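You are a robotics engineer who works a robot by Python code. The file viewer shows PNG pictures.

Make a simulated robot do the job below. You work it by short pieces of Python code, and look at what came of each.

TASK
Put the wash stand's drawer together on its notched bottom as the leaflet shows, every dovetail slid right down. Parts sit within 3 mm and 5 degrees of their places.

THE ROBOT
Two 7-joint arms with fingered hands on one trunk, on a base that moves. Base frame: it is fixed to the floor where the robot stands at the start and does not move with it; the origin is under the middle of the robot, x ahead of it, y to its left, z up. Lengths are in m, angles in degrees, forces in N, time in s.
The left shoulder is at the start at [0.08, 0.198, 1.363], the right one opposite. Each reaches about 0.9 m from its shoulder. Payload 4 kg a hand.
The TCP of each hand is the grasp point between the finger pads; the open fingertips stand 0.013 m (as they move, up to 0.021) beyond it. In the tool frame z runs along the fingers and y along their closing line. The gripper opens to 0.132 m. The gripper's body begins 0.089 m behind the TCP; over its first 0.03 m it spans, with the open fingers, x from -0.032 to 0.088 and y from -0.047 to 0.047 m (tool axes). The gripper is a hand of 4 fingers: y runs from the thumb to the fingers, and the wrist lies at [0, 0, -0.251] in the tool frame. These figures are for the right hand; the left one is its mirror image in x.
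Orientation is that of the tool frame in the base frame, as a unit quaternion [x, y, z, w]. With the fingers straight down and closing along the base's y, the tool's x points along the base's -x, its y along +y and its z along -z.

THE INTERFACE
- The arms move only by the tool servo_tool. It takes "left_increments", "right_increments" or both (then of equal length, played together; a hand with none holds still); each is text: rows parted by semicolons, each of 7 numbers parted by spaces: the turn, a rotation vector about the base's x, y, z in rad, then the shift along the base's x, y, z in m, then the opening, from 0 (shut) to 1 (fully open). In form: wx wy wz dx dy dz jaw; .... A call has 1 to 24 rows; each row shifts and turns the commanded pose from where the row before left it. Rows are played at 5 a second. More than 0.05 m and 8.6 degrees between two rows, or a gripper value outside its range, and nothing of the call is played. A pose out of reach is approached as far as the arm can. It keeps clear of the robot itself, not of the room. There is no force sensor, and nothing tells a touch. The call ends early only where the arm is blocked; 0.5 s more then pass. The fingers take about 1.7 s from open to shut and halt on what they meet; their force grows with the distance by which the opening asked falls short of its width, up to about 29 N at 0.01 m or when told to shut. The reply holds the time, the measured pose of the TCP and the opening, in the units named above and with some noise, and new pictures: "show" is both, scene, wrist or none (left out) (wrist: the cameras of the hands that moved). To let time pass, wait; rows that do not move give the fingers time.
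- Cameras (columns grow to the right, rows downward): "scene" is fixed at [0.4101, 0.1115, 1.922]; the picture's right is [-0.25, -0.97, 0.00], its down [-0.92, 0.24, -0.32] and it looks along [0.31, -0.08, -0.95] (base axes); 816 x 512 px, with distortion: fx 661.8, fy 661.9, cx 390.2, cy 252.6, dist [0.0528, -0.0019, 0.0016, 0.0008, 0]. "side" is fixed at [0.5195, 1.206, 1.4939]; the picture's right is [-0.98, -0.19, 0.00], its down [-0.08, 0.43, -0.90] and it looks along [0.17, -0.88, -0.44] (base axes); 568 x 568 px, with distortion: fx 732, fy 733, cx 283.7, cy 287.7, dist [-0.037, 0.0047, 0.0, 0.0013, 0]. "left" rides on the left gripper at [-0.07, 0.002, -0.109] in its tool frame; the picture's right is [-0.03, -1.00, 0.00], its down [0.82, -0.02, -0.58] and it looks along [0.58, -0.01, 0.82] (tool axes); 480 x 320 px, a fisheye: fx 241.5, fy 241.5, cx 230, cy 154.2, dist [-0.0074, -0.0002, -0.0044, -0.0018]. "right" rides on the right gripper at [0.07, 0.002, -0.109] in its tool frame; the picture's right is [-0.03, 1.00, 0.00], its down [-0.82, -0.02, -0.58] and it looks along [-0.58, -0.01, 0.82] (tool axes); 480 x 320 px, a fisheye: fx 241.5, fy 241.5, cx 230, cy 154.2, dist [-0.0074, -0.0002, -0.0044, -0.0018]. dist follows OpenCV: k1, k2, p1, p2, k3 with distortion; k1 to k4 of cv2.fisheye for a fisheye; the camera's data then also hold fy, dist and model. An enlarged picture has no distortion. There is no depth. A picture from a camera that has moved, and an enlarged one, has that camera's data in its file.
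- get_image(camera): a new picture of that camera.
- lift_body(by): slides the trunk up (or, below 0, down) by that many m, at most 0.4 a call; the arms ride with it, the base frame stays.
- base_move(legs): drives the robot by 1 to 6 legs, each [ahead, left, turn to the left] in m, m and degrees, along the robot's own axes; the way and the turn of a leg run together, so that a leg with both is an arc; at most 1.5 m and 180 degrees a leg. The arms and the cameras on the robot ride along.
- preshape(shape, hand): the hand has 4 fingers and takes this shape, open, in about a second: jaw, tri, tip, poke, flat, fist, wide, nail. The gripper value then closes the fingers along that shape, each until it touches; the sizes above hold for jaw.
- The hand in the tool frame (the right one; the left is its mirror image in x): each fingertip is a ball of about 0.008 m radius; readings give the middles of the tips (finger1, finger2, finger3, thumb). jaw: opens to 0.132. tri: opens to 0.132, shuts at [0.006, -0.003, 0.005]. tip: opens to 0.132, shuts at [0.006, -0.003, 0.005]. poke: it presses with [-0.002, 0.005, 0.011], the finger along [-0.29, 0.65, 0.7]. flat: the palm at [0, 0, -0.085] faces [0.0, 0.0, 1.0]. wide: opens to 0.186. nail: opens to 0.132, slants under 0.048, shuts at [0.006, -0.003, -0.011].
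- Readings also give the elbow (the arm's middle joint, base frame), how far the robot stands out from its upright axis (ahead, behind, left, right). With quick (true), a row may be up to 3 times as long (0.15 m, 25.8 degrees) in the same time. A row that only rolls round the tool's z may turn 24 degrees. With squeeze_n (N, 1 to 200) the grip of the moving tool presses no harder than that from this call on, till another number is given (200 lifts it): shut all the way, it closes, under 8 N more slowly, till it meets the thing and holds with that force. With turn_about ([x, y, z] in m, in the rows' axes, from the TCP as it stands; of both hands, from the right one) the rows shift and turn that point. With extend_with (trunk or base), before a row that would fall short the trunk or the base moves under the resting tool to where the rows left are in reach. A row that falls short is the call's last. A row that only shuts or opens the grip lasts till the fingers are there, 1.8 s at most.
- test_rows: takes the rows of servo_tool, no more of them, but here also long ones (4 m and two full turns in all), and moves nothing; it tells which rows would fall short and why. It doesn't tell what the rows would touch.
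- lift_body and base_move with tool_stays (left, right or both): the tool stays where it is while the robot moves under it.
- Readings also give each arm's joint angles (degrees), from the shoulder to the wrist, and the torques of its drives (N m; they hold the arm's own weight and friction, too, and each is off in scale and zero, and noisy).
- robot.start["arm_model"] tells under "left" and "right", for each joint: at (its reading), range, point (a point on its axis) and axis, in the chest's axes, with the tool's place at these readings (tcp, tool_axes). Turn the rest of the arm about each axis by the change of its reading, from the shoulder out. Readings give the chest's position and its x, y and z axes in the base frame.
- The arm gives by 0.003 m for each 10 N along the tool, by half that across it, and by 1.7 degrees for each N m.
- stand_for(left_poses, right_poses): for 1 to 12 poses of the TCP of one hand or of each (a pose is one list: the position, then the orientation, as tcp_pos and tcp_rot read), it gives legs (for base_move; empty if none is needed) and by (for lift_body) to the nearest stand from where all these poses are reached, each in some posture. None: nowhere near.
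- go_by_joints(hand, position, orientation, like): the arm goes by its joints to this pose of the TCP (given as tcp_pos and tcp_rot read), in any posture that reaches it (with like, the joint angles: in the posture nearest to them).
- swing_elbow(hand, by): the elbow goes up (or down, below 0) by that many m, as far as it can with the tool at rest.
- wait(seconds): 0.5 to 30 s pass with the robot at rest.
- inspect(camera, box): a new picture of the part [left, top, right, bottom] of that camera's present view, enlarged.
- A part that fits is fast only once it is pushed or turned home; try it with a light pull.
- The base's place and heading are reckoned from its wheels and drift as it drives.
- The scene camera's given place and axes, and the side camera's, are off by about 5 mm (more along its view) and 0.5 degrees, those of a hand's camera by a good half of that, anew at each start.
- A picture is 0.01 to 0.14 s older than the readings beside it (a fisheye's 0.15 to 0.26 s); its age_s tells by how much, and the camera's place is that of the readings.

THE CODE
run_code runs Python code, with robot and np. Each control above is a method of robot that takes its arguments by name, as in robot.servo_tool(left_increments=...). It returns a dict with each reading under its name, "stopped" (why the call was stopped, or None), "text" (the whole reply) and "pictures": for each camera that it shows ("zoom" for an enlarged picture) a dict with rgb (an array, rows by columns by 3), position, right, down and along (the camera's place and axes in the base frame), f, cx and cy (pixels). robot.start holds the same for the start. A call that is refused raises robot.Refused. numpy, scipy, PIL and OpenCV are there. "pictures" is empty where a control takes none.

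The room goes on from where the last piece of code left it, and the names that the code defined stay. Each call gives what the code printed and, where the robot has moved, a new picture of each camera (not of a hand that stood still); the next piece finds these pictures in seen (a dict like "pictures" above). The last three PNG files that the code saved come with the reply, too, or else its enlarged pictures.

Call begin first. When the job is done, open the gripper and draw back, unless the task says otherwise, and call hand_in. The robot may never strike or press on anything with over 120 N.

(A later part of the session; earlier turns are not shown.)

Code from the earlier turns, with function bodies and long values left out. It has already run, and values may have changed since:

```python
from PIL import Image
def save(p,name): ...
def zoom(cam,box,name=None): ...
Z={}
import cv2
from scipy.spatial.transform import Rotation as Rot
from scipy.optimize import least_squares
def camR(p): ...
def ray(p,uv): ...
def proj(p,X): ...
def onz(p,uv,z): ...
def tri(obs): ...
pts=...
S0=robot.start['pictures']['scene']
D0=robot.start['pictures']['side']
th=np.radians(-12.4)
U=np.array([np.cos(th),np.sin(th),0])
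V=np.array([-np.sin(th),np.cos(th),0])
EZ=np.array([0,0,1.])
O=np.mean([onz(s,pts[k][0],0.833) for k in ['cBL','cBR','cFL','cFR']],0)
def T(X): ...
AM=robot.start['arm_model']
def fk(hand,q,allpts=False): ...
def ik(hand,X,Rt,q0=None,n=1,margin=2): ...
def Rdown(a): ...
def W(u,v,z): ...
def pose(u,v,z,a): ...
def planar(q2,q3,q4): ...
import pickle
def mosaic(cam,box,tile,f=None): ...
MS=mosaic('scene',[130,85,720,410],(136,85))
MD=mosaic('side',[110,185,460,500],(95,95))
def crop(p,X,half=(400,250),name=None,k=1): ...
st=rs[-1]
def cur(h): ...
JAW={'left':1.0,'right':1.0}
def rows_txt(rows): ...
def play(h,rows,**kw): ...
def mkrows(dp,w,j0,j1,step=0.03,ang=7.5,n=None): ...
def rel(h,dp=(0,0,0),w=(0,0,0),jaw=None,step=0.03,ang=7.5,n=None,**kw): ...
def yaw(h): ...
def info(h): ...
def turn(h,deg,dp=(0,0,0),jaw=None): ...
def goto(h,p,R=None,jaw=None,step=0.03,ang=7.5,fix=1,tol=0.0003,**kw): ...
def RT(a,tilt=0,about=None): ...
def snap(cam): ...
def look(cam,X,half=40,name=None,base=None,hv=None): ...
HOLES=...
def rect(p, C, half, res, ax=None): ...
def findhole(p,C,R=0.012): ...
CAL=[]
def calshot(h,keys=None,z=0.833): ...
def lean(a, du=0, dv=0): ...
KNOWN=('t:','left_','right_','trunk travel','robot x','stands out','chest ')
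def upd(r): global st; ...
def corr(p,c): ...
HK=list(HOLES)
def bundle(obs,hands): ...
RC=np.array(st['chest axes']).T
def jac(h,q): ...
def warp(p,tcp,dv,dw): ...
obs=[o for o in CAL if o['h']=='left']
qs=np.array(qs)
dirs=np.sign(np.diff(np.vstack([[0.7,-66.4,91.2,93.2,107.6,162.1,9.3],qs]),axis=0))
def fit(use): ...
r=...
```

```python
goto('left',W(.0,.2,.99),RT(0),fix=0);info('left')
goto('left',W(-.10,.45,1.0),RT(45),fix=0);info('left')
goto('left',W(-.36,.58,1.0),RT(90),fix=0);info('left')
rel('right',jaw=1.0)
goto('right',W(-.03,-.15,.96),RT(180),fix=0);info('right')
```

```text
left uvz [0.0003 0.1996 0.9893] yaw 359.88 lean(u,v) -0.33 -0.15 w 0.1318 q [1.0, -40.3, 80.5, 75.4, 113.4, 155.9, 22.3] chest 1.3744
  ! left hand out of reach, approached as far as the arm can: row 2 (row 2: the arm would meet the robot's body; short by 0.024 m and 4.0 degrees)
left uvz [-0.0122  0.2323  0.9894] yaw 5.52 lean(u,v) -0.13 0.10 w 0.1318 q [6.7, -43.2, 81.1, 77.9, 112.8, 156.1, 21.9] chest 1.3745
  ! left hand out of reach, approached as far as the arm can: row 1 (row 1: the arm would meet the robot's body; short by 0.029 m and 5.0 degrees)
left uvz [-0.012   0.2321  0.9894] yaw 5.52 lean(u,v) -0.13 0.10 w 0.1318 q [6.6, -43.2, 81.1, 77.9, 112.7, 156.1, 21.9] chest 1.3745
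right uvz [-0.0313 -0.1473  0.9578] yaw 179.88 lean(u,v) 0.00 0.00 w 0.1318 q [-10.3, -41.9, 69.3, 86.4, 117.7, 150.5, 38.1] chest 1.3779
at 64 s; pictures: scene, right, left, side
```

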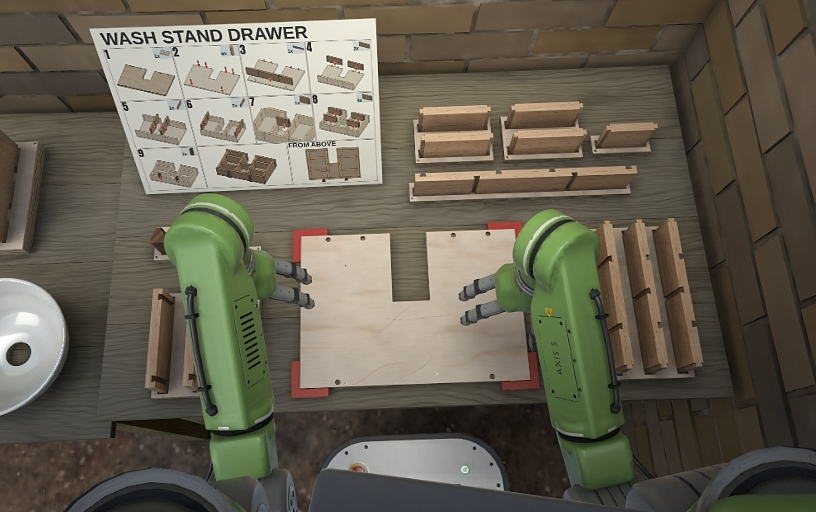

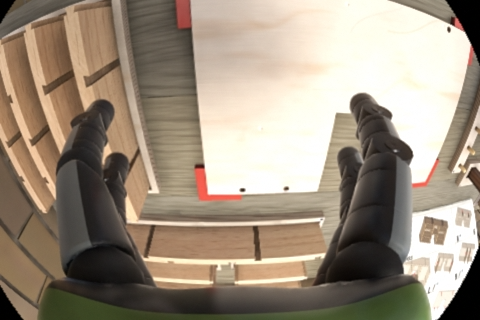

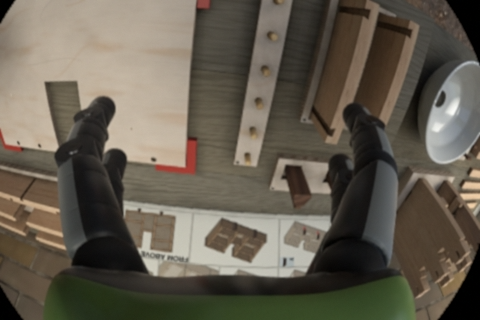

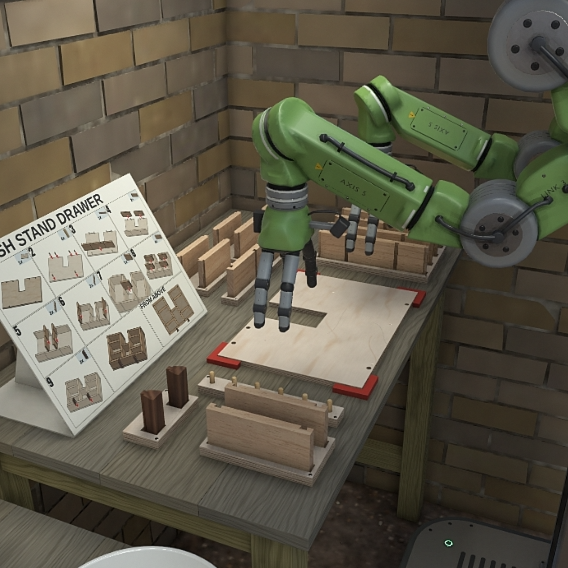

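```python
upd(robot.lift_body(by=0.05));info('left');info('right');print(st['trunk travel left (down, up)'])
def test(h,*wps):
    p0,R0=cur(h);rows=[]
    for p,R in wps:
        rows.append(list(Rot.from_matrix(R@R0.T).as_rotvec())+list(np.array(p)-p0)+[JAW[h]]);p0,R0=np.array(p),R
    r=robot.test_rows(**{h+'_increments':rows_txt(rows)});print(h,np.round(T(p0),3),r['text'])
test('left',(W(.05,.2,.97),RT(0)),(W(-.05,.5,.97),RT(45)),(W(-.36,.62,.97),RT(90)))
test('left',(W(-.05,.4,.95),RT(0)),(W(-.05,.4,.87),RT(0)))
test('left',(W(-.104,.27,.88),RT(0)),(W(-.104,.27,.845),RT(0)))
test('right',(W(0,-.43,.96),RT(180)),(W(0,-.43,.87),RT(180)))
test('right',(W(0.213,-.2,.96),RT(90)),(W(0.213,-.2,.87),RT(90)))
test('right',(W(-.123,0,.93),RT(270)),(W(-.123,0,.87),RT(270)))
```

```text
left uvz [-0.012   0.2306  1.0407] yaw 5.52 lean(u,v) -0.13 0.10 w 0.1318 q [6.7, -43.1, 81.0, 77.8, 112.8, 156.0, 22.0] chest 1.4253
right uvz [-0.0315 -0.1478  1.0076] yaw 180.00 lean(u,v) -0.01 0.11 w 0.1318 q [-10.1, -42.2, 69.7, 86.3, 117.8, 150.5, 37.9] chest 1.4253
[-0.837, 0.003]
left [-0.36   0.62   0.137] every row is in reach
left fingertips at the last pose, as now bent (base frame): [[0.511, 0.659, 0.965], [0.519, 0.695, 0.965], [0.374, 0.726, 0.965], [0.366, 0.69, 0.965]]
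left [-0.05   0.4    0.037] left hand would fall short: row 1, 2 (row 1: the arm would meet the robot's body; short by 0.196 m and 5.0 degrees; another posture of the arm reaches the last pose; with extend_with the robot looks for a place from which the rows are in reach)
left fingertips at the last pose, as now bent (base frame): [[0.665, 0.342, 0.865], [0.7, 0.335, 0.865], [0.731, 0.48, 0.865], [0.696, 0.487, 0.865]]
left [-0.104  0.27   0.012] every row is in reach
left fingertips at the last pose, as now bent (base frame): [[0.584, 0.227, 0.84], [0.619, 0.22, 0.84], [0.651, 0.364, 0.84], [0.615, 0.372, 0.84]]
right [-0.    -0.43   0.037] every row is in reach
right fingertips at the last pose, as now bent (base frame): [[0.567, -0.336, 0.864], [0.602, -0.343, 0.864], [0.571, -0.488, 0.866], [0.535, -0.48, 0.866]]
right [ 0.213 -0.2    0.037] every row is in reach
right fingertips at the last pose, as now bent (base frame): [[0.902, -0.231, 0.864], [0.895, -0.266, 0.864], [0.75, -0.235, 0.866], [0.758, -0.2, 0.866]]
right [-0.123 -0.     0.037] every row is in reach
right fingertips at the last pose, as now bent (base frame): [[0.465, 0.033, 0.864], [0.472, 0.068, 0.864], [0.617, 0.036, 0.866], [0.609, 0.001, 0.866]]
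at 65 s; pictures: scene, right, left, side
```

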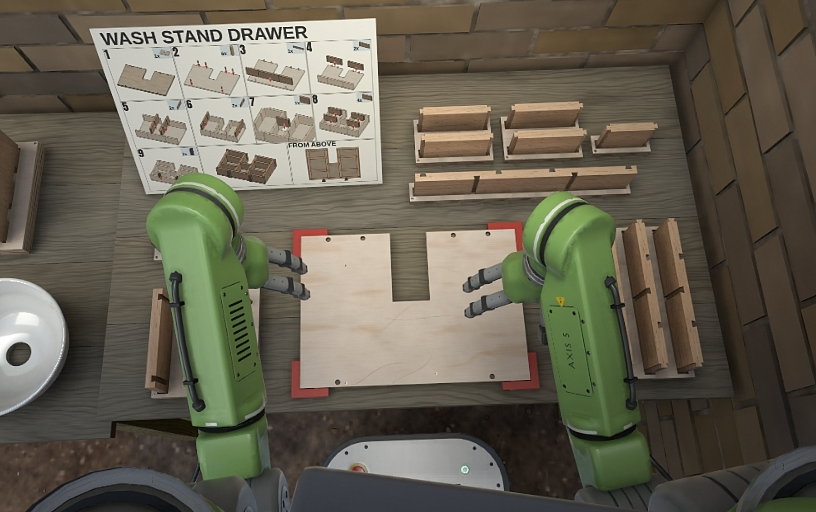

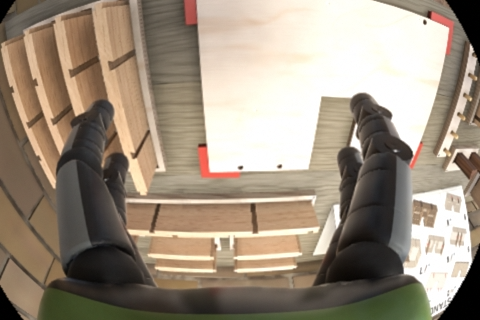

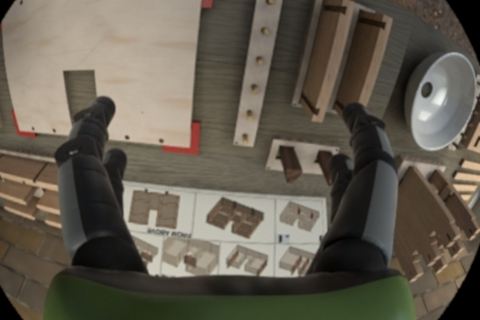

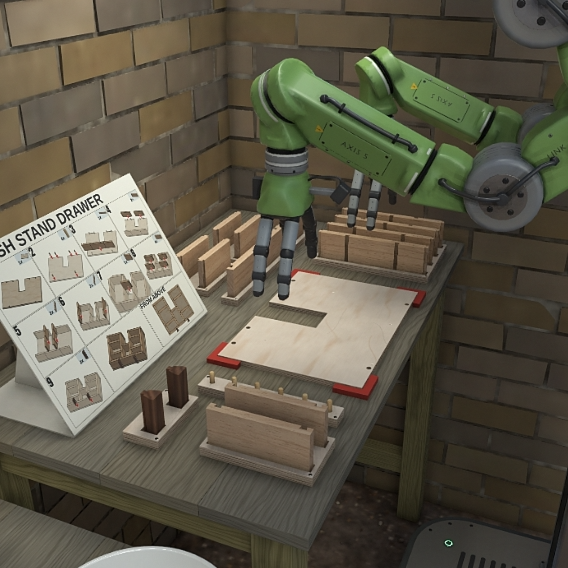

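```python
goto('left',W(.08,.2,.99),RT(0),fix=0)
goto('left',W(-.05,.5,.99),RT(45),fix=0);info('left')
goto('left',W(-.37,.60,.99),RT(90),fix=0);info('left')
for ps in [(.08,-.11,.89,180,0,0),(.09,-.08,.90,90,0,0),(-.09,-.10,.90,90,0,0),(-.08,-.06,.93,135,0,0),(0.03,.09,.91,180,0,0),(-.08,.08,.90,230,0,0),(-.10,.09,.90,270,0,0),(-.10,-.10,.89,290,0,0),(-.09,-.10,.90,330,0,0),(.08,-.10,.90,320,0,0),(.10,-.12,.90,270,0,0),(.10,-.11,.90,270,0,-20),(.10,-.10,.90,240,20,20),(.09,-.11,.90,180,20,0),(.08,-.10,.90,180,0,-15)]:
    r=goto('right',W(*ps[:3]),lean(*ps[3:]),fix=0)
    calshot('right',z=0.830)
goto('right',W(.0,-.2,.97),RT(180),fix=0)
save(snap('right'),'z1.png')
```

```text
left uvz [-0.0492  0.5009  0.9863] yaw 45.03 lean(u,v) 0.37 -0.19 w 0.1318 q [49.0, -14.0, 59.5, 63.3, 126.7, 139.6, 32.6] chest 1.4295
left uvz [-0.3685  0.5987  0.9928] yaw 90.06 lean(u,v) -0.29 0.38 w 0.1318 q [97.2, -14.2, 59.7, 63.9, 126.0, 139.8, 29.0] chest 1.433
right uvz [ 0.081  -0.1107  0.893 ] yaw 179.77 lean(u,v) 0.00 0.00 w 0.1318 q [-12.5, -5.0, 35.6, 67.2, 138.7, 120.8, 61.2] chest 1.4332
    [('h1', [127.9, 143.1], np.float64(4.19), np.float64(0.11)), ('h2', None), ('h3', [127.9, -75.3], np.float64(4.34), np.float64(0.05)), ('h4', [128.0, -136.0], np.float64(4.36), np.float64(0.02))]
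right uvz [ 0.0901 -0.081   0.8982] yaw 90.38 lean(u,v) -0.23 -0.11 w 0.1318 q [-16.2, 3.1, 24.7, 72.0, 136.7, 124.3, 152.4] chest 1.4332
    [('h3', [129.5, -76.1], np.float64(4.33), np.float64(0.03)), ('h4', [129.4, -136.9], np.float64(4.35), np.float64(0.03)), ('h6', [-120.5, -123.1], np.float64(4.31), np.float64(0.16))]
right uvz [-0.0901 -0.1     0.899 ] yaw 90.31 lean(u,v) 0.00 0.00 w 0.1318 q [-23.5, -31.3, 29.1, 104.7, 134.1, 128.3, 157.2] chest 1.4335
    [('h4', [130.6, -136.1], np.float64(4.27), np.float64(0.08)), ('h6', [-116.5, -122.3], np.float64(4.29), np.float64(0.09))]
right uvz [-0.0779 -0.0585  0.9305] yaw 134.76 lean(u,v) 0.24 0.41 w 0.1318 q [-30.0, -32.8, 42.5, 96.6, 130.5, 134.2, 115.4] chest 1.4338
    [('h2', [127.1, 82.4], np.float64(4.25), np.float64(0.06)), ('h3', [126.6, -74.8], np.float64(4.2), np.float64(0.07)), ('h4', [126.5, -134.6], np.float64(4.24), np.float64(0.07)), ('h6', [-117.7, -121.3], np.float64(4.29), np.float64(0.03))]
right uvz [0.0308 0.09   0.9115] yaw 180.00 lean(u,v) 0.04 -0.34 w 0.1318 q [-39.8, 4.9, 32.7, 60.6, 137.9, 121.7, 87.7] chest 1.4331
    [('h1', [127.7, 141.0], np.float64(4.27), np.float64(0.04)), ('h2', [127.9, 80.6], np.float64(4.31), np.float64(0.05)), ('h3', None), ('h4', None)]
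right uvz [-0.08    0.0806  0.8991] yaw 229.96 lean(u,v) 0.06 -0.10 w 0.1318 q [-49.6, -16.4, 42.4, 73.3, 137.3, 123.1, 46.8] chest 1.4322
    [('h1', [129.6, 140.4], np.float64(4.23), np.float64(0.08)), ('h2', None), ('h5', [-117.7, 127.2], np.float64(4.44), np.float64(0.1))]
right uvz [-0.102   0.0888  0.8996] yaw 270.06 lean(u,v) -0.25 0.05 w 0.1318 q [-52.9, -19.5, 46.7, 71.4, 138.1, 122.1, 10.7] chest 1.4322
    [('h1', [130.0, 139.2], np.float64(4.26), np.float64(0.07)), ('h5', [-118.3, 125.6], np.float64(4.41), np.float64(0.08))]
right uvz [-0.1002 -0.0989  0.8919] yaw 289.62 lean(u,v) 0.04 -0.16 w 0.1318 q [-24.5, -47.6, 55.1, 86.3, 141.8, 115.1, -33.5] chest 1.4329
    [('h1', None), ('h2', None), ('h6', [-118.1, -124.9], np.float64(4.44), np.float64(0.1))]
right uvz [-0.0901 -0.1014  0.8989] yaw 330.09 lean(u,v) -0.11 0.02 w 0.1318 q [-22.9, -49.0, 60.6, 82.2, 141.9, 115.1, -75.5] chest 1.4329
    [('h5', None), ('h6', [-118.0, -125.8], np.float64(4.45), np.float64(0.17))]
right uvz [ 0.0814 -0.1024  0.9003] yaw 320.19 lean(u,v) -0.14 -0.08 w 0.1318 q [-13.6, -11.4, 52.4, 53.2, 141.5, 115.7, -75.3] chest 1.4325
    [('h1', None), ('h2', None), ('h3', [129.3, -79.7], np.float64(4.43), np.float64(0.06)), ('h4', [129.3, -140.4], np.float64(4.36), np.float64(0.02)), ('h6', None)]
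right uvz [ 0.101  -0.1183  0.9006] yaw 270.06 lean(u,v) 0.27 -0.22 w 0.1318 q [-11.2, -6.1, 45.3, 56.3, 140.6, 116.9, -28.2] chest 1.4325
    [('h2', [127.6, 78.2], np.float64(4.32), np.float64(0.09)), ('h3', [127.5, -79.8], np.float64(4.38), np.float64(0.05)), ('h4', [127.4, -140.3], np.float64(4.36), np.float64(0.04)), ('h5', None)]
right uvz [ 0.0973 -0.1073  0.8991] yaw 270.07 lean(u,v) 0.29 -19.48 w 0.1318 q [-22.8, 0.6, 43.3, 46.9, 120.0, 121.3, -20.3] chest 1.4325
    [('h3', [127.0, -78.8], np.float64(4.45), np.float64(0.08)), ('h4', [127.1, -139.9], np.float64(4.4), np.float64(0.02)), ('h6', [-121.0, -126.1], np.float64(4.36), np.float64(0.1))]
  ! right hand out of reach, approached as far as the arm can: row 8 (row 8: joint 5 at its end (1 is at the shoulder); short by 0.001 m and 6.0 degrees)
right uvz [ 0.1    -0.1031  0.9003] yaw 244.94 lean(u,v) 16.47 16.07 w 0.1318 q [-4.2, -15.6, 33.4, 84.0, 164.1, 100.6, 0.5] chest 1.4133
    [('h1', [125.5, 135.6], np.float64(4.13), np.float64(0.11)), ('h2', [125.5, 77.2], np.float64(4.25), np.float64(0.09)), ('h3', [125.3, -78.7], np.float64(4.29), np.float64(0.09)), ('h4', [125.3, -138.6], np.float64(4.33), np.float64(0.03))]
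right uvz [ 0.0907 -0.11    0.9022] yaw 179.83 lean(u,v) 19.65 -0.17 w 0.1318 q [-15.5, -16.6, 31.6, 89.0, 143.0, 102.0, 73.4] chest 1.4139
    [('h2', [126.7, 82.7], np.float64(4.32), np.float64(0.09)), ('h3', [126.5, -75.9], np.float64(4.31), np.float64(0.05)), ('h4', [126.3, -136.6], np.float64(4.32), np.float64(0.04))]
right uvz [ 0.0812 -0.1002  0.9029] yaw 180.10 lean(u,v) -0.21 -14.77 w 0.1318 q [-22.3, -1.1, 36.9, 63.5, 117.4, 132.1, 60.7] chest 1.4134
    [('h2', [126.5, 80.7], np.float64(4.31), np.float64(0.08)), ('h3', [126.5, -78.0], np.float64(4.36), np.float64(0.03)), ('h4', [126.5, -138.8], np.float64(4.36), np.float64(0.02))]
at 111 s; pictures: scene, right, left, side, z1.png
```

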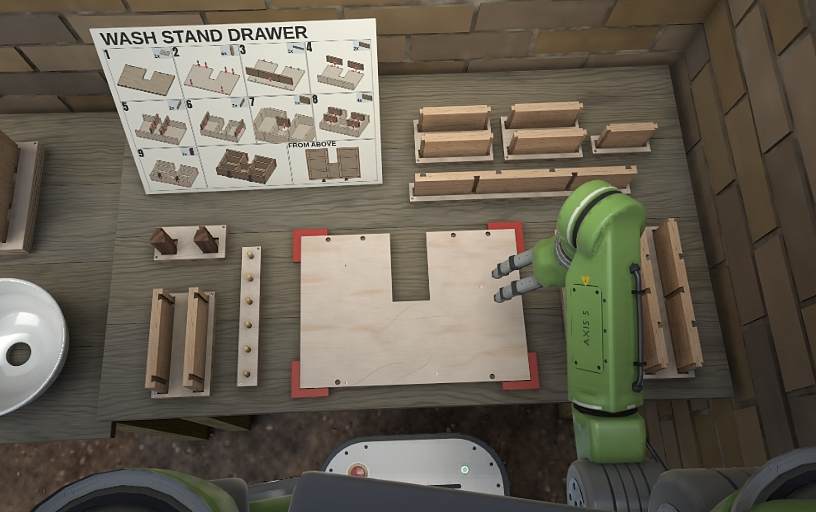

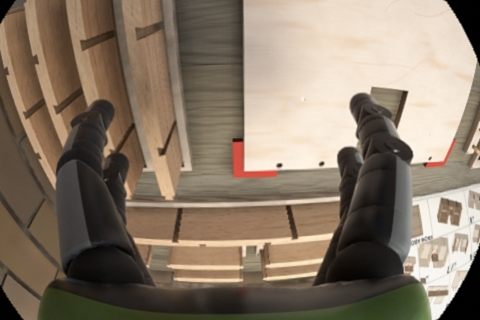

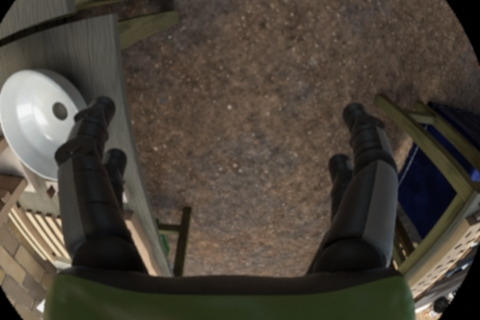

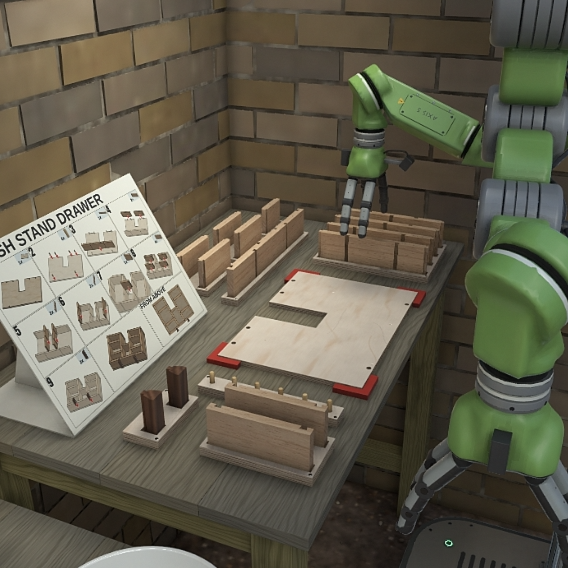

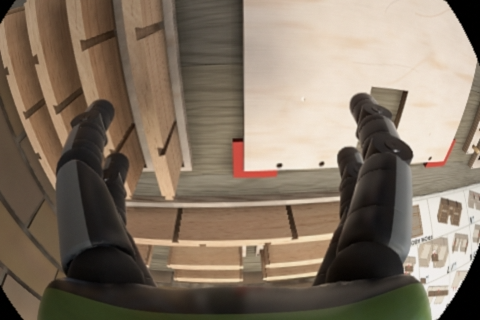

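```python
pickle.dump(CAL,open('cal.pkl','wb'))
FIX=[]
for nm,p,z in [('scene',MS,.833),('side',MD,.833)]:
    for k in HK:
        C=W(*HOLES[k],z)
        if nm=='side': C=onz(Z['d_far'],pts[k][1],z)
        f=findhole(p,C);print(nm,k,None if f is None else (T(f[0])[:2]*1000,round(f[1],2),round(f[2],2)))
        if f is not None: FIX.append(dict(h=nm,k=k,p=p,uv=proj(p,f[0])[0]))
keys=[]
for o in CAL:
    kk=(o['h'],tuple(o['q']))
    if kk not in keys: keys.append(kk)
    o['i']=keys.index(kk)
    oo,d=ray(o['p'],o['uv']);o['R']=camR(o['p']);o['dc']=d@o['R']
for o in FIX: oo,d=ray(o['p'],o['uv']);o['R']=camR(o['p']);o['dc']=d@o['R']
CAMS=['left','right','scene','side'];NP=len(keys)
def holesX(x):
    # x: u0,v0,z,theta,du,a1,a2,a5
    c,s_=np.cos(x[3]),np.sin(x[3]);Uu=c*U+s_*V;Vv=-s_*U+c*V;O_=W(x[0],x[1],x[2])
    L={'h1':(x[4],x[5]),'h2':(x[4],x[6]),'h3':(x[4],-x[6]),'h4':(x[4],-x[5]),'h5':(-x[4],x[7]),'h6':(-x[4],-x[7])}
    return {k:O_+a*Uu+b*Vv for k,(a,b) in L.items()}
def res(x):
    X=holesX(x);cs=x[8:32].reshape(4,6);pe=x[32:].reshape(-1,6);out=[]
    Rc=Rot.from_rotvec(cs[:,3:]).as_matrix();Rp=Rot.from_rotvec(pe[:,3:]).as_matrix()
    for o in CAL+FIX:
        j=CAMS.index(o['h']);R=o['R'];pos=o['p']['position']+R@cs[j,:3];R=R@Rc[j]
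        if j<2:
            wr=o['tcp'][0]-0.2*o['tcp'][1][:,2];i=o['i'];pos=wr+pe[i,:3]+Rp[i]@(pos-wr);R=Rp[i]@R
        c=(X[o['k']]-pos)@R;e=c-o['dc']*(c@o['dc']);out+=list(e[:2]/0.00008)
    pri=np.r_[(cs[:2]/np.array([.003]*3+[.005]*3)).ravel(),(cs[2:]/np.array([.005,.005,.01]+[.009]*3)).ravel(),(pe/np.array([.0004]*3+[.002]*3)).ravel()]
    return np.r_[out,pri]
x0=np.r_[.005,0,.83,0,.1225,.1385,.0785,.125,np.zeros(24+6*NP)]
r=least_squares(res,x0,x_scale=0.001,loss='soft_l1',f_scale=2,max_nfev=30)
n=2*len(CAL+FIX);x=r.x
print('rms mm',np.sqrt(np.mean(r.fun[:n]**2))*.08);print(x[:8]*1000,np.degrees(x[3]))
for j,c in enumerate(x[8:32].reshape(4,6)): print(CAMS[j],c[:3]*1000,np.degrees(c[3:]))
pe=x[32:].reshape(-1,6)
for k,e in zip(keys,pe): print(k[0],np.round(e[:3]*1000,2),np.round(np.degrees(e[3:]),2))
print(np.round(r.fun[n-24:n]*.08,2))
cov=np.linalg.inv(r.jac.T@r.jac);print(np.sqrt(np.diag(cov))[:32]*1000)
XB=x.copy()
```

```text
scene h1 (array([123.5682, 139.5755]), np.float64(4.35), np.float64(0.03))
scene h2 (array([123.483,  79.222]), np.float64(4.36), np.float64(0.05))
scene h3 (array([123.285 , -79.1904]), np.float64(4.38), np.float64(0.02))
scene h4 (array([ 123.1793, -139.5679]), np.float64(4.38), np.float64(0.02))
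scene h5 (array([-122.8703,  126.1589]), np.float64(4.36), np.float64(0.02))
scene h6 (array([-123.2271, -125.236 ]), np.float64(4.38), np.float64(0.02))
side h1 (array([129.46  , 140.1809]), np.float64(4.25), np.float64(0.08))
side h2 (array([129.5566,  79.891 ]), np.float64(4.27), np.float64(0.09))
side h3 (array([129.7486, -77.9941]), np.float64(4.29), np.float64(0.11))
side h4 (array([ 129.8948, -138.2739]), np.float64(4.28), np.float64(0.1))
side h5 (array([-116.1794,  125.111 ]), np.float64(4.33), np.float64(0.05))
side h6 (array([-115.8156, -125.9497]), np.float64(4.3), np.float64(0.1))
rms mm 0.02682681470376602
[  5.6189   0.7929 831.3157  -2.6417 122.2003 138.3614  78.5373 124.5999] -0.15135977781012044
left [ 0.0302  0.6254 -4.1427] [ 0.0814  0.2057 -0.1182]
right [-2.0096  0.1941  2.1841] [-0.279   0.1725  0.1581]
scene [ 0.9219 -2.349  12.7694] [ 0.079  -0.0653  0.0703]
side [-1.9698  3.2513  9.0175] [0.0504 0.1545 0.2168]
right [-0.09 -0.15 -0.14] [-0.07  0.08  0.01]
left [0.12 0.26 0.23] [ 0.15 -0.12  0.03]
left [0.19 0.39 0.81] [ 0.13 -0.12  0.04]
left [ 0.02 -0.26  0.18] [-0.06 -0.02  0.02]
left [ 0.71  0.18 -0.02] [ 0.04 -0.14 -0.09]
left [ 0.05  0.19 -0.62] [-0.01  0.1   0.06]
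left [-0.13  0.17  0.29] [ 0.03  0.03 -0.02]
left [ 0.24 -0.16 -1.09] [-0.01  0.02 -0.1 ]
left [ 0.12  0.65 -0.75] [0.28 0.02 0.06]
left [-0.16  0.31  0.3 ] [ 0.06 -0.05 -0.01]
left [ 0.13 -0.03 -0.05] [-0.01 -0.05  0.  ]
left [-0.45  0.2  -0.05] [ 0.08  0.21 -0.  ]
left [0.62 0.62 0.97] [ 0.05 -0.01 -0.02]
left [-0.15  0.03 -0.27] [-0.05 -0.02  0.03]
left [-0.11 -0.62  0.  ] [-0.04  0.01 -0.02]
left [ 0.01 -0.18  0.32] [-0.19 -0.03 -0.01]
left [ 0.09  0.26 -0.03] [ 0.12 -0.03 -0.03]
right [-0.6  -0.58  0.24] [ 0.    0.15 -0.01]
right [-0.13 -0.44 -0.75] [-0.08 -0.02  0.02]
right [ 0.31 -0.29 -0.33] [-0.07 -0.02  0.01]
right [-0.14 -0.34  1.18] [-0.04 -0.04 -0.03]
right [-0.14 -0.13  0.1 ] [-0.    0.03 -0.07]
right [-0.83 -0.27  0.3 ] [-0.12  0.06  0.03]
right [-0.05 -0.26  0.11] [-0.12 -0.09  0.03]
right [-0.06 -0.19 -0.04] [-0.07  0.02  0.  ]
right [ 0.32 -0.04 -0.15] [-0.01 -0.14  0.01]
right [-0.34  0.16  0.18] [ 0.06  0.12 -0.05]
right [-0.18  0.74  0.04] [ 0.09  0.1  -0.02]
right [ 0.02  0.1  -0.31] [ 0.06  0.03 -0.1 ]
right [-0.11 -0.81  0.5 ] [ 0.06 -0.08  0.05]
right [ 0.22 -0.08 -0.35] [-0.09 -0.02  0.02]
right [ 0.43  0.69 -0.73] [ 0.12 -0.09  0.06]
[ 0.02  0.   -0.01 -0.   -0.    0.01 -0.03 -0.01 -0.   -0.02  0.02  0.03  0.01 -0.   -0.03  0.04  0.   -0.04  0.02  0.    0.01 -0.02 -0.02  0.02]
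[0.1441 0.1354 0.6768 0.8914 0.1227 0.1369 0.0758 0.1347 0.2518 0.4562 0.5297 0.9964 1.0882 0.9741 0.2059 0.4583 0.5323 1.0947 0.9349 0.972  1.5051 2.5613
 1.0603 2.2435 1.3223 0.9022 1.227  0.8141 1.3382 0.4039 0.8965 0.4995]
at 111 s; pictures: none, as the robot has not moved
```

```python
def res2(x): return np.r_[res(x),(x[4]-.1225)/1e-5,(x[7]-.125)/1e-5,(x[5]-x[6]-.06)/1e-5]
r=least_squares(res2,XB,x_scale=0.001,loss='soft_l1',f_scale=2,max_nfev=30);x=r.x
print('rms mm',np.sqrt(np.mean(r.fun[:n]**2))*.08);print(x[:8]*1000,np.degrees(x[3]))
CC={CAMS[j]:c.copy() for j,c in enumerate(x[8:32].reshape(4,6))}
for k,c in CC.items(): print(k,c[:3]*1000,np.degrees(c[3:]))
XB=x.copy();Oold,Uold,Vold=O.copy(),U.copy(),V.copy()
O=W(x[0],x[1],x[2]);th=th+x[3];U=np.array([np.cos(th),np.sin(th),0]);V=np.array([-np.sin(th),np.cos(th),0]);ZB=O[2];THD=np.degrees(th)
HOLES={'h1':(x[4],x[5]),'h2':(x[4],x[6]),'h3':(x[4],-x[6]),'h4':(x[4],-x[5]),'h5':(-x[4],x[7]),'h6':(-x[4],-x[7])}
print(O,THD)
# world (board) frame in mm-free units: u,v,h (h over the bottom's top face)
RW=np.array([U,V,EZ]).T
def B(u,v,h): return O+RW@np.array([u,v,h])
def iB(X): return (np.array(X)-O)@RW
def RT(a): return Rdown(a+THD)
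def yaw(h):
    R=cur(h)[1];return (np.degrees(np.arctan2(R[1,0],R[0,0]))-THD)%360
def info(h):
    p,R=cur(h);z=R[:,2]
    print(h,'uvh',np.round(iB(p)*1000,1),'yaw %.2f'%yaw(h),'lean %.2f %.2f'%(np.degrees(z@U),np.degrees(z@V)),'w',st[h+'_width'],'q',st[h+'_joint angles'],'chest',st['chest position'][2])
MSc=corr(MS,CC['scene']);MDc=corr(MD,CC['side']);S0c=corr(S0,CC['scene']);D0c=corr(D0,CC['side'])
def grid(im,C,half,res,step=0.01):
    im=im.copy();H,Wd=im.shape[:2];c=iB(C)
    for v in np.arange(np.ceil((c[1]-half[0])/step),np.floor((c[1]+half[0])/step)+1)*step:
        x=int(round((Wd-1)/2-(v-c[1])/res));cv2.line(im,(x,0),(x,8),(255,255,0),1);cv2.putText(im,'%d'%round(v*1000),(x-12,20),0,.33,(255,255,0),1)
    for u in np.arange(np.ceil((c[0]-half[1])/step),np.floor((c[0]+half[1])/step)+1)*step:
        y=int(round((H-1)/2-(u-c[0])/res));cv2.line(im,(0,y),(8,y),(255,255,0),1);cv2.putText(im,'%d'%round(u*1000),(10,y+4),0,.33,(255,255,0),1)
    return im
def ortho(p,u,v,h,half,res,name=None,step=0.01):
    im,_=rect(p,B(u,v,h),half,res);im=grid(im,B(u,v,h),half,res,step)
    if name: Image.fromarray(im).save(name)
    return im
a=crop(MS,Oold+RW@np.array([.25,-.1,0])+[0,0,.037]);
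q1=crop(MSc,B(-.055,.375,.05),(260,400),'z1.png');q2=crop(MDc,B(-.055,.375,.03),(450,300),'z2.png')
```

```text
rms mm 0.026892439737624733
[  5.608    0.8195 830.663   -2.7265 122.4999 138.7314  78.7322 124.9982] -0.15621964570742383
left [-0.012   0.3406 -4.1907] [ 0.0745  0.2115 -0.1152]
right [-2.0647 -0.0413  2.1552] [-0.2774  0.1801  0.1667]
scene [ 0.4993 -4.3552 10.3579] [-0.0214 -0.0497  0.074 ]
side [-2.5164  3.9336  5.8992] [0.0601 0.1687 0.2149]
[0.6667 0.0084 0.8307] -12.556219645707424
at 111 s; pictures: z1.png, z2.png
```

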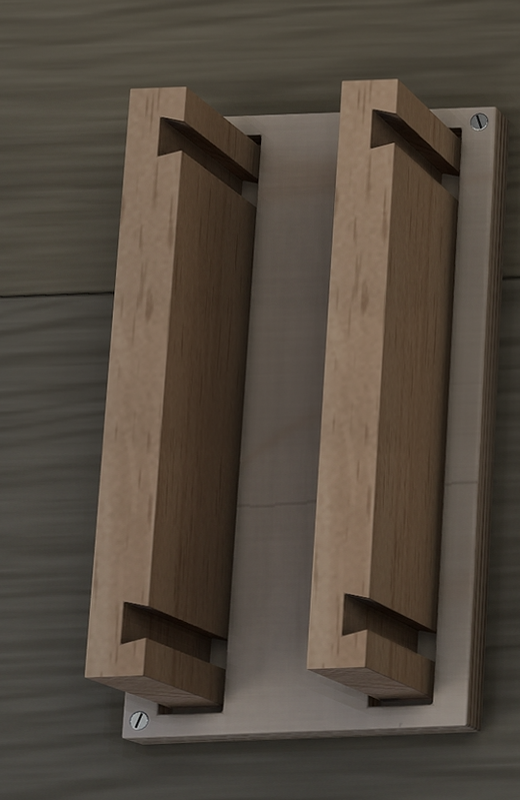

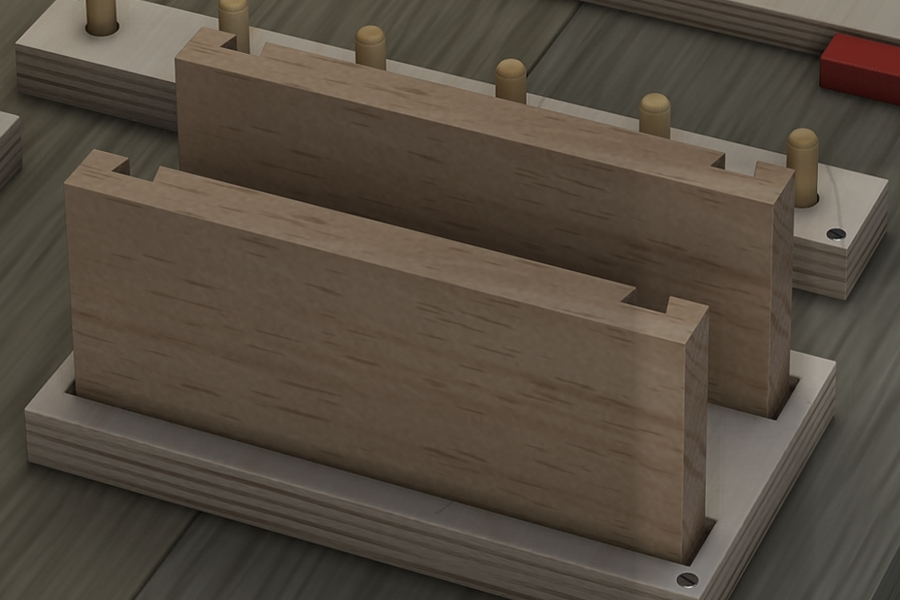

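```python
for a,b in [((130,89),(65,183)),((186,87),(95,149)),((85,677),(685,344)),((143,675),(709,307)),((342,81),(175,57)),((398,79),(203,26)),((307,668),(773,205)),((365,666),(795,170)),((139,720),(687,579)),((122,738),(702,599))]:
    X,e=tri([(q1,a),(q2,b)]);print(iB(X)*1000,e*1000)
HT=0.051
ortho(MSc,-.05,.375,HT,(.05,.09),.0002,'z1.png');
ortho(MSc,0,-.35,HT,(.10,.135),.0003,'z2.png');
ortho(MSc,.27,-.22,HT,(.23,.085),.0004,'z3.png',0.02);
```

```text
[ 26.8451 410.2891  64.086 ] [0.2614 0.2614]
[ 26.8869 395.5148  64.0203] [0.2282 0.2282]
[-127.1304  410.2423   63.9609] [0.1264 0.1264]
[-127.1642  395.658    63.8082] [0.1306 0.1306]
[ 27.028  354.2285  64.1678] [0.1345 0.1345]
[ 27.0057 339.4121  64.0972] [0.1666 0.1666]
[-126.9969  354.2566   63.8176] [0.1571 0.1571]
[-127.0462  339.5632   63.9688] [0.1352 0.1352]
[-130.9094  416.3345    4.4868] [0.0682 0.0682]
[-135.7743  420.6155    3.9298] [0.437 0.437]
at 111 s; pictures: z1.png, z2.png, z3.png
```

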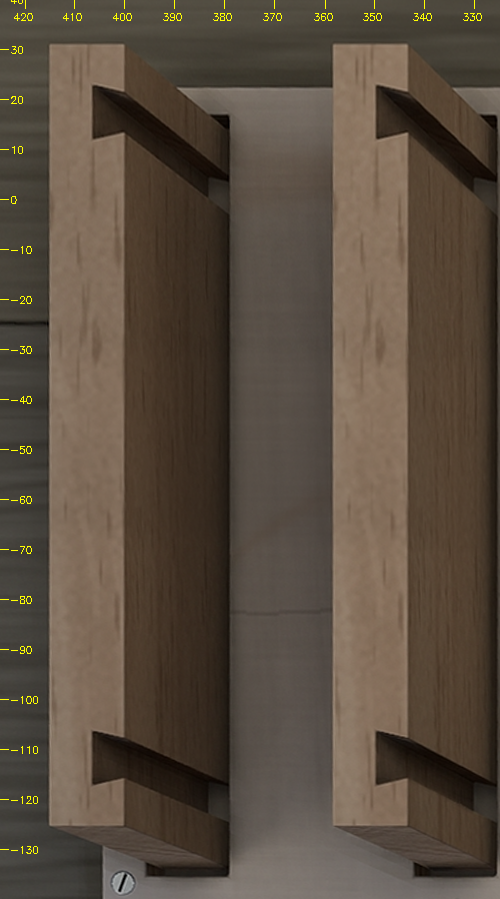

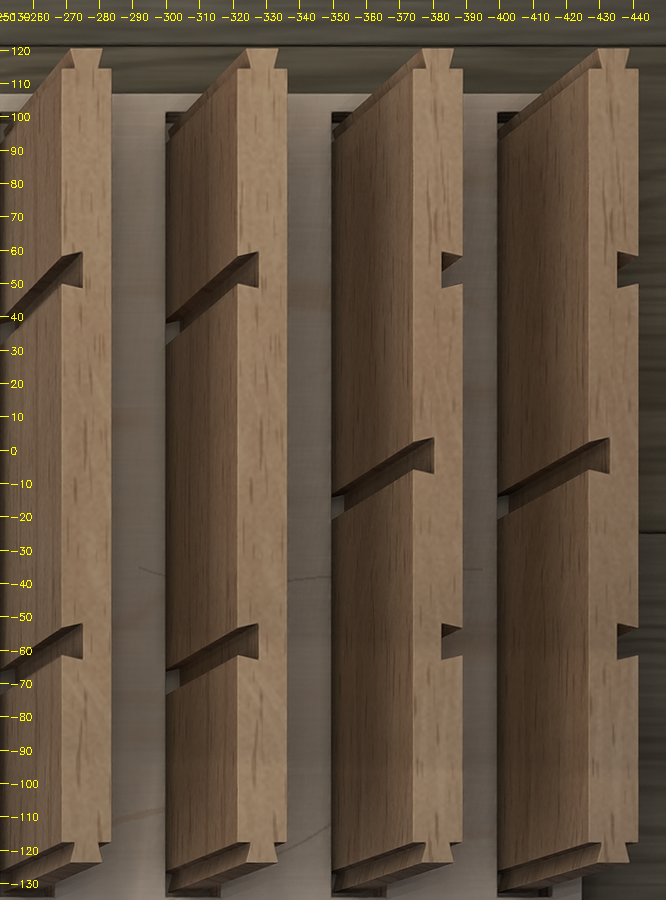

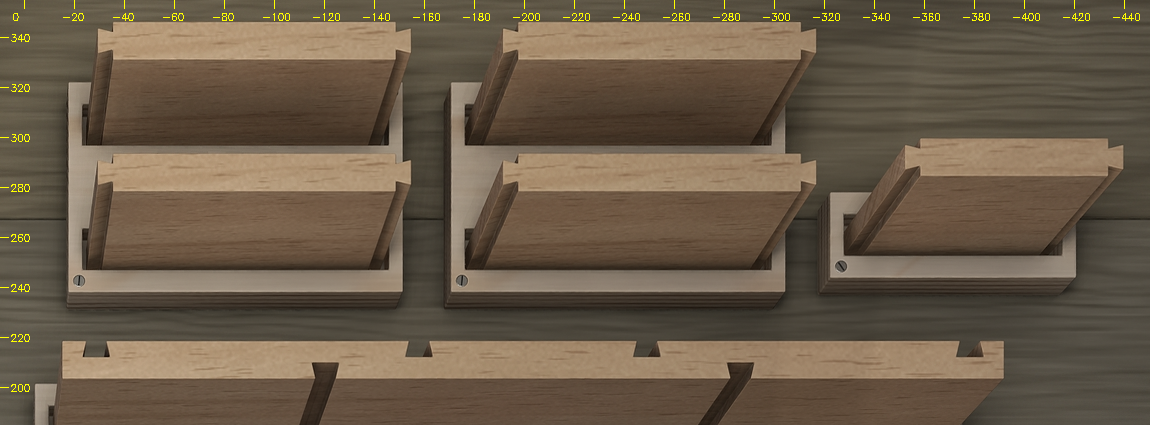

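```python
HT=0.064
a=ortho(MSc,.014,.347,HT,(.016,.02),.00008,step=.005);b=ortho(MSc,.105,-.32,HT,(.016,.02),.00008,step=.005);c=ortho(MSc,-.114,-.32,HT,(.016,.02),.00008,step=.005)
Image.fromarray(np.hstack([a,b,c])).save('z1.png')
ortho(MSc,.115,.375,HT,(.05,.025),.0001,'z2.png',.005);
a=ortho(MSc,.205,-.10,HT,(.10,.015),.00017,step=.01);b=ortho(MSc,.205,-.30,HT,(.10,.015),.00017,step=.01);c=ortho(MSc,.28,-.09,HT,(.10,.015),.00017,step=.01);d_=ortho(MSc,.285,-.35,HT,(.10,.015),.00017,step=.01)
Image.fromarray(np.vstack([a,b,c,d_])).save('z3.png')
```

```text
at 111 s; pictures: z1.png, z2.png, z3.png
```

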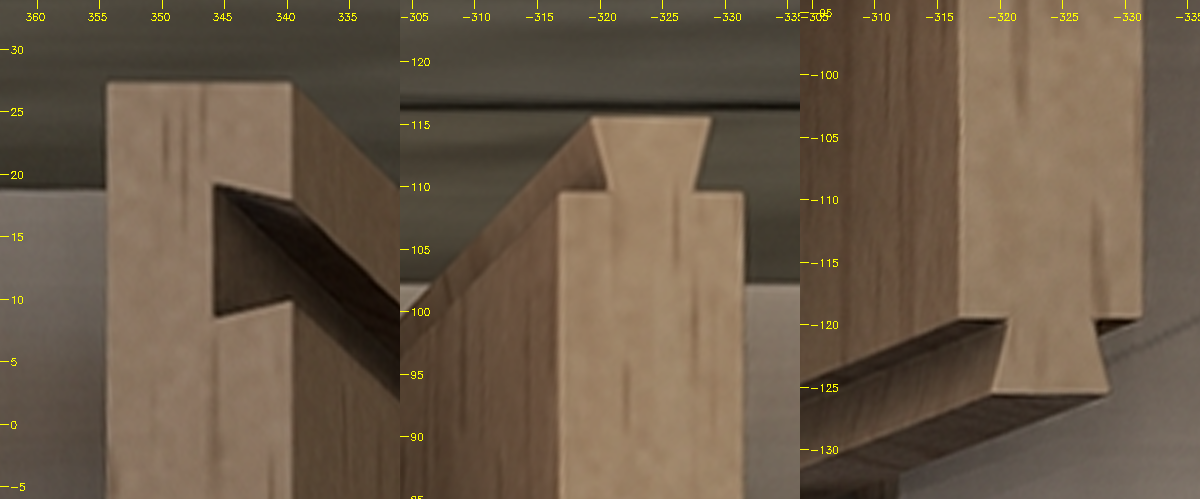

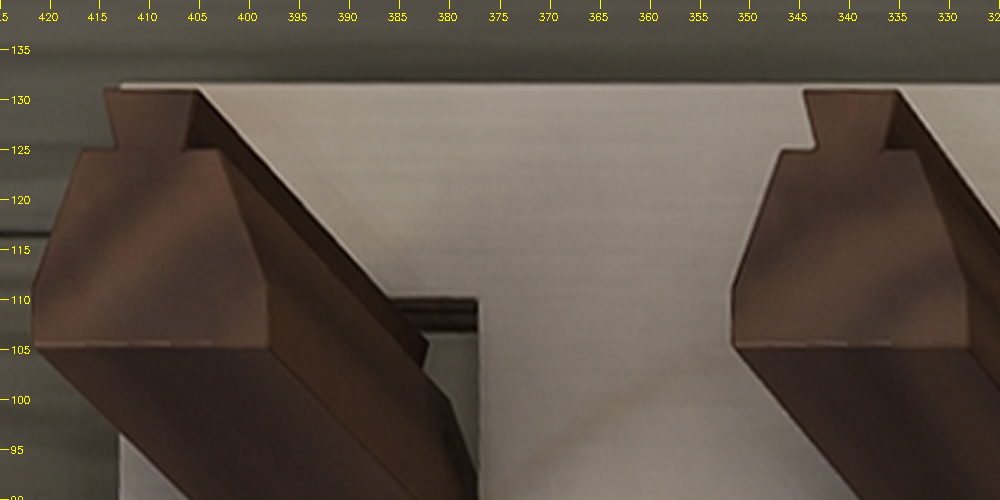

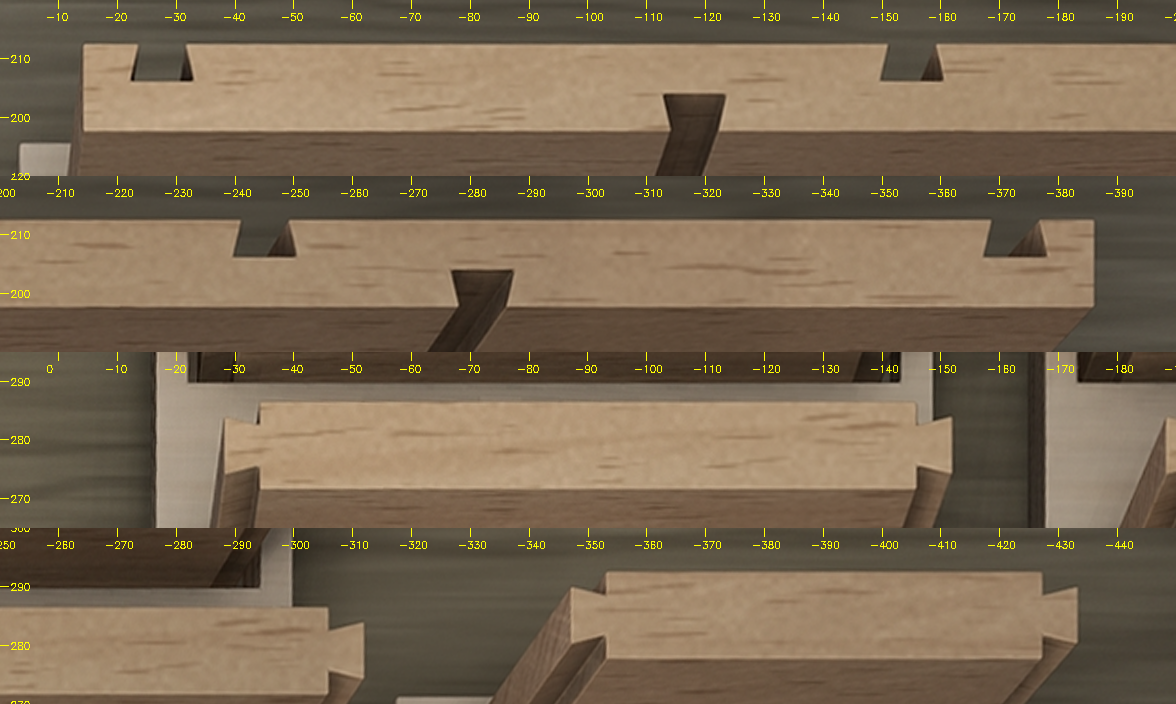

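```python
def grip(h,j,**kw):
    r=play(h,[[0,0,0,0,0,0,j]],**kw);return r
ims=[]
for sh in ['tri','tip','nail','jaw']:
    upd(robot.preshape(shape=sh,hand='left'));JAW['left']=1
    row=[]
    for j in [0.25,0.06]:
        grip('left',j);upd(robot.wait(seconds=0.7));print(sh,j,st['left_width'],st['left_fingertips'])
        a=zoom('side',[420,440,568,568]);b=zoom('left',[150,60,330,240])
        row+=[cv2.resize(a['rgb'],(300,300)),cv2.resize(b['rgb'],(300,300))]
    ims.append(np.hstack(row))
Image.fromarray(np.vstack(ims)).save('z1.png')
```

```text
tri 0.25 0.0336 [[-0.0179, 0.0241, 0.0046], [0.018, 0.0241, 0.0048], [0.019, -0.0233, 0.0045], [-0.018, -0.0252, 0.0046]]
tri 0.06 0.0077 [[-0.0185, 0.0113, 0.0049], [0.0176, 0.012, 0.005], [0.0174, -0.0127, 0.0049], [-0.0178, -0.0122, 0.0051]]
tip 0.25 0.0324 [[-0.0189, 0.0238, 0.0051], [0.0179, 0.0243, 0.0052], [0.0177, -0.0238, 0.0045], [-0.0179, -0.0236, 0.0053]]
tip 0.06 0.008 [[-0.0178, 0.0122, 0.0049], [0.0177, 0.0125, 0.0043], [0.0177, -0.011, 0.005], [-0.0186, -0.0121, 0.0055]]
nail 0.25 0.0318 [[-0.0182, 0.024, -0.0114], [0.0183, 0.0248, -0.0109], [0.0185, -0.0234, -0.0113], [-0.0182, -0.024, -0.0099]]
nail 0.06 0.0073 [[-0.0182, 0.0126, -0.0107], [0.0184, 0.0119, -0.0109], [0.0187, -0.0118, -0.0112], [-0.0174, -0.0116, -0.0105]]
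jaw 0.25 0.0337 [[-0.018, 0.0242, 0.0044], [0.0179, 0.0243, 0.0044], [0.0179, -0.0242, 0.005], [-0.0175, -0.0243, 0.0049]]
jaw 0.06 0.0072 [[-0.018, 0.011, 0.005], [0.0177, 0.0109, 0.005], [0.0184, -0.0116, 0.0051], [-0.0187, -0.0119, 0.0049]]
at 136 s; pictures: scene, left, side, z1.png
```

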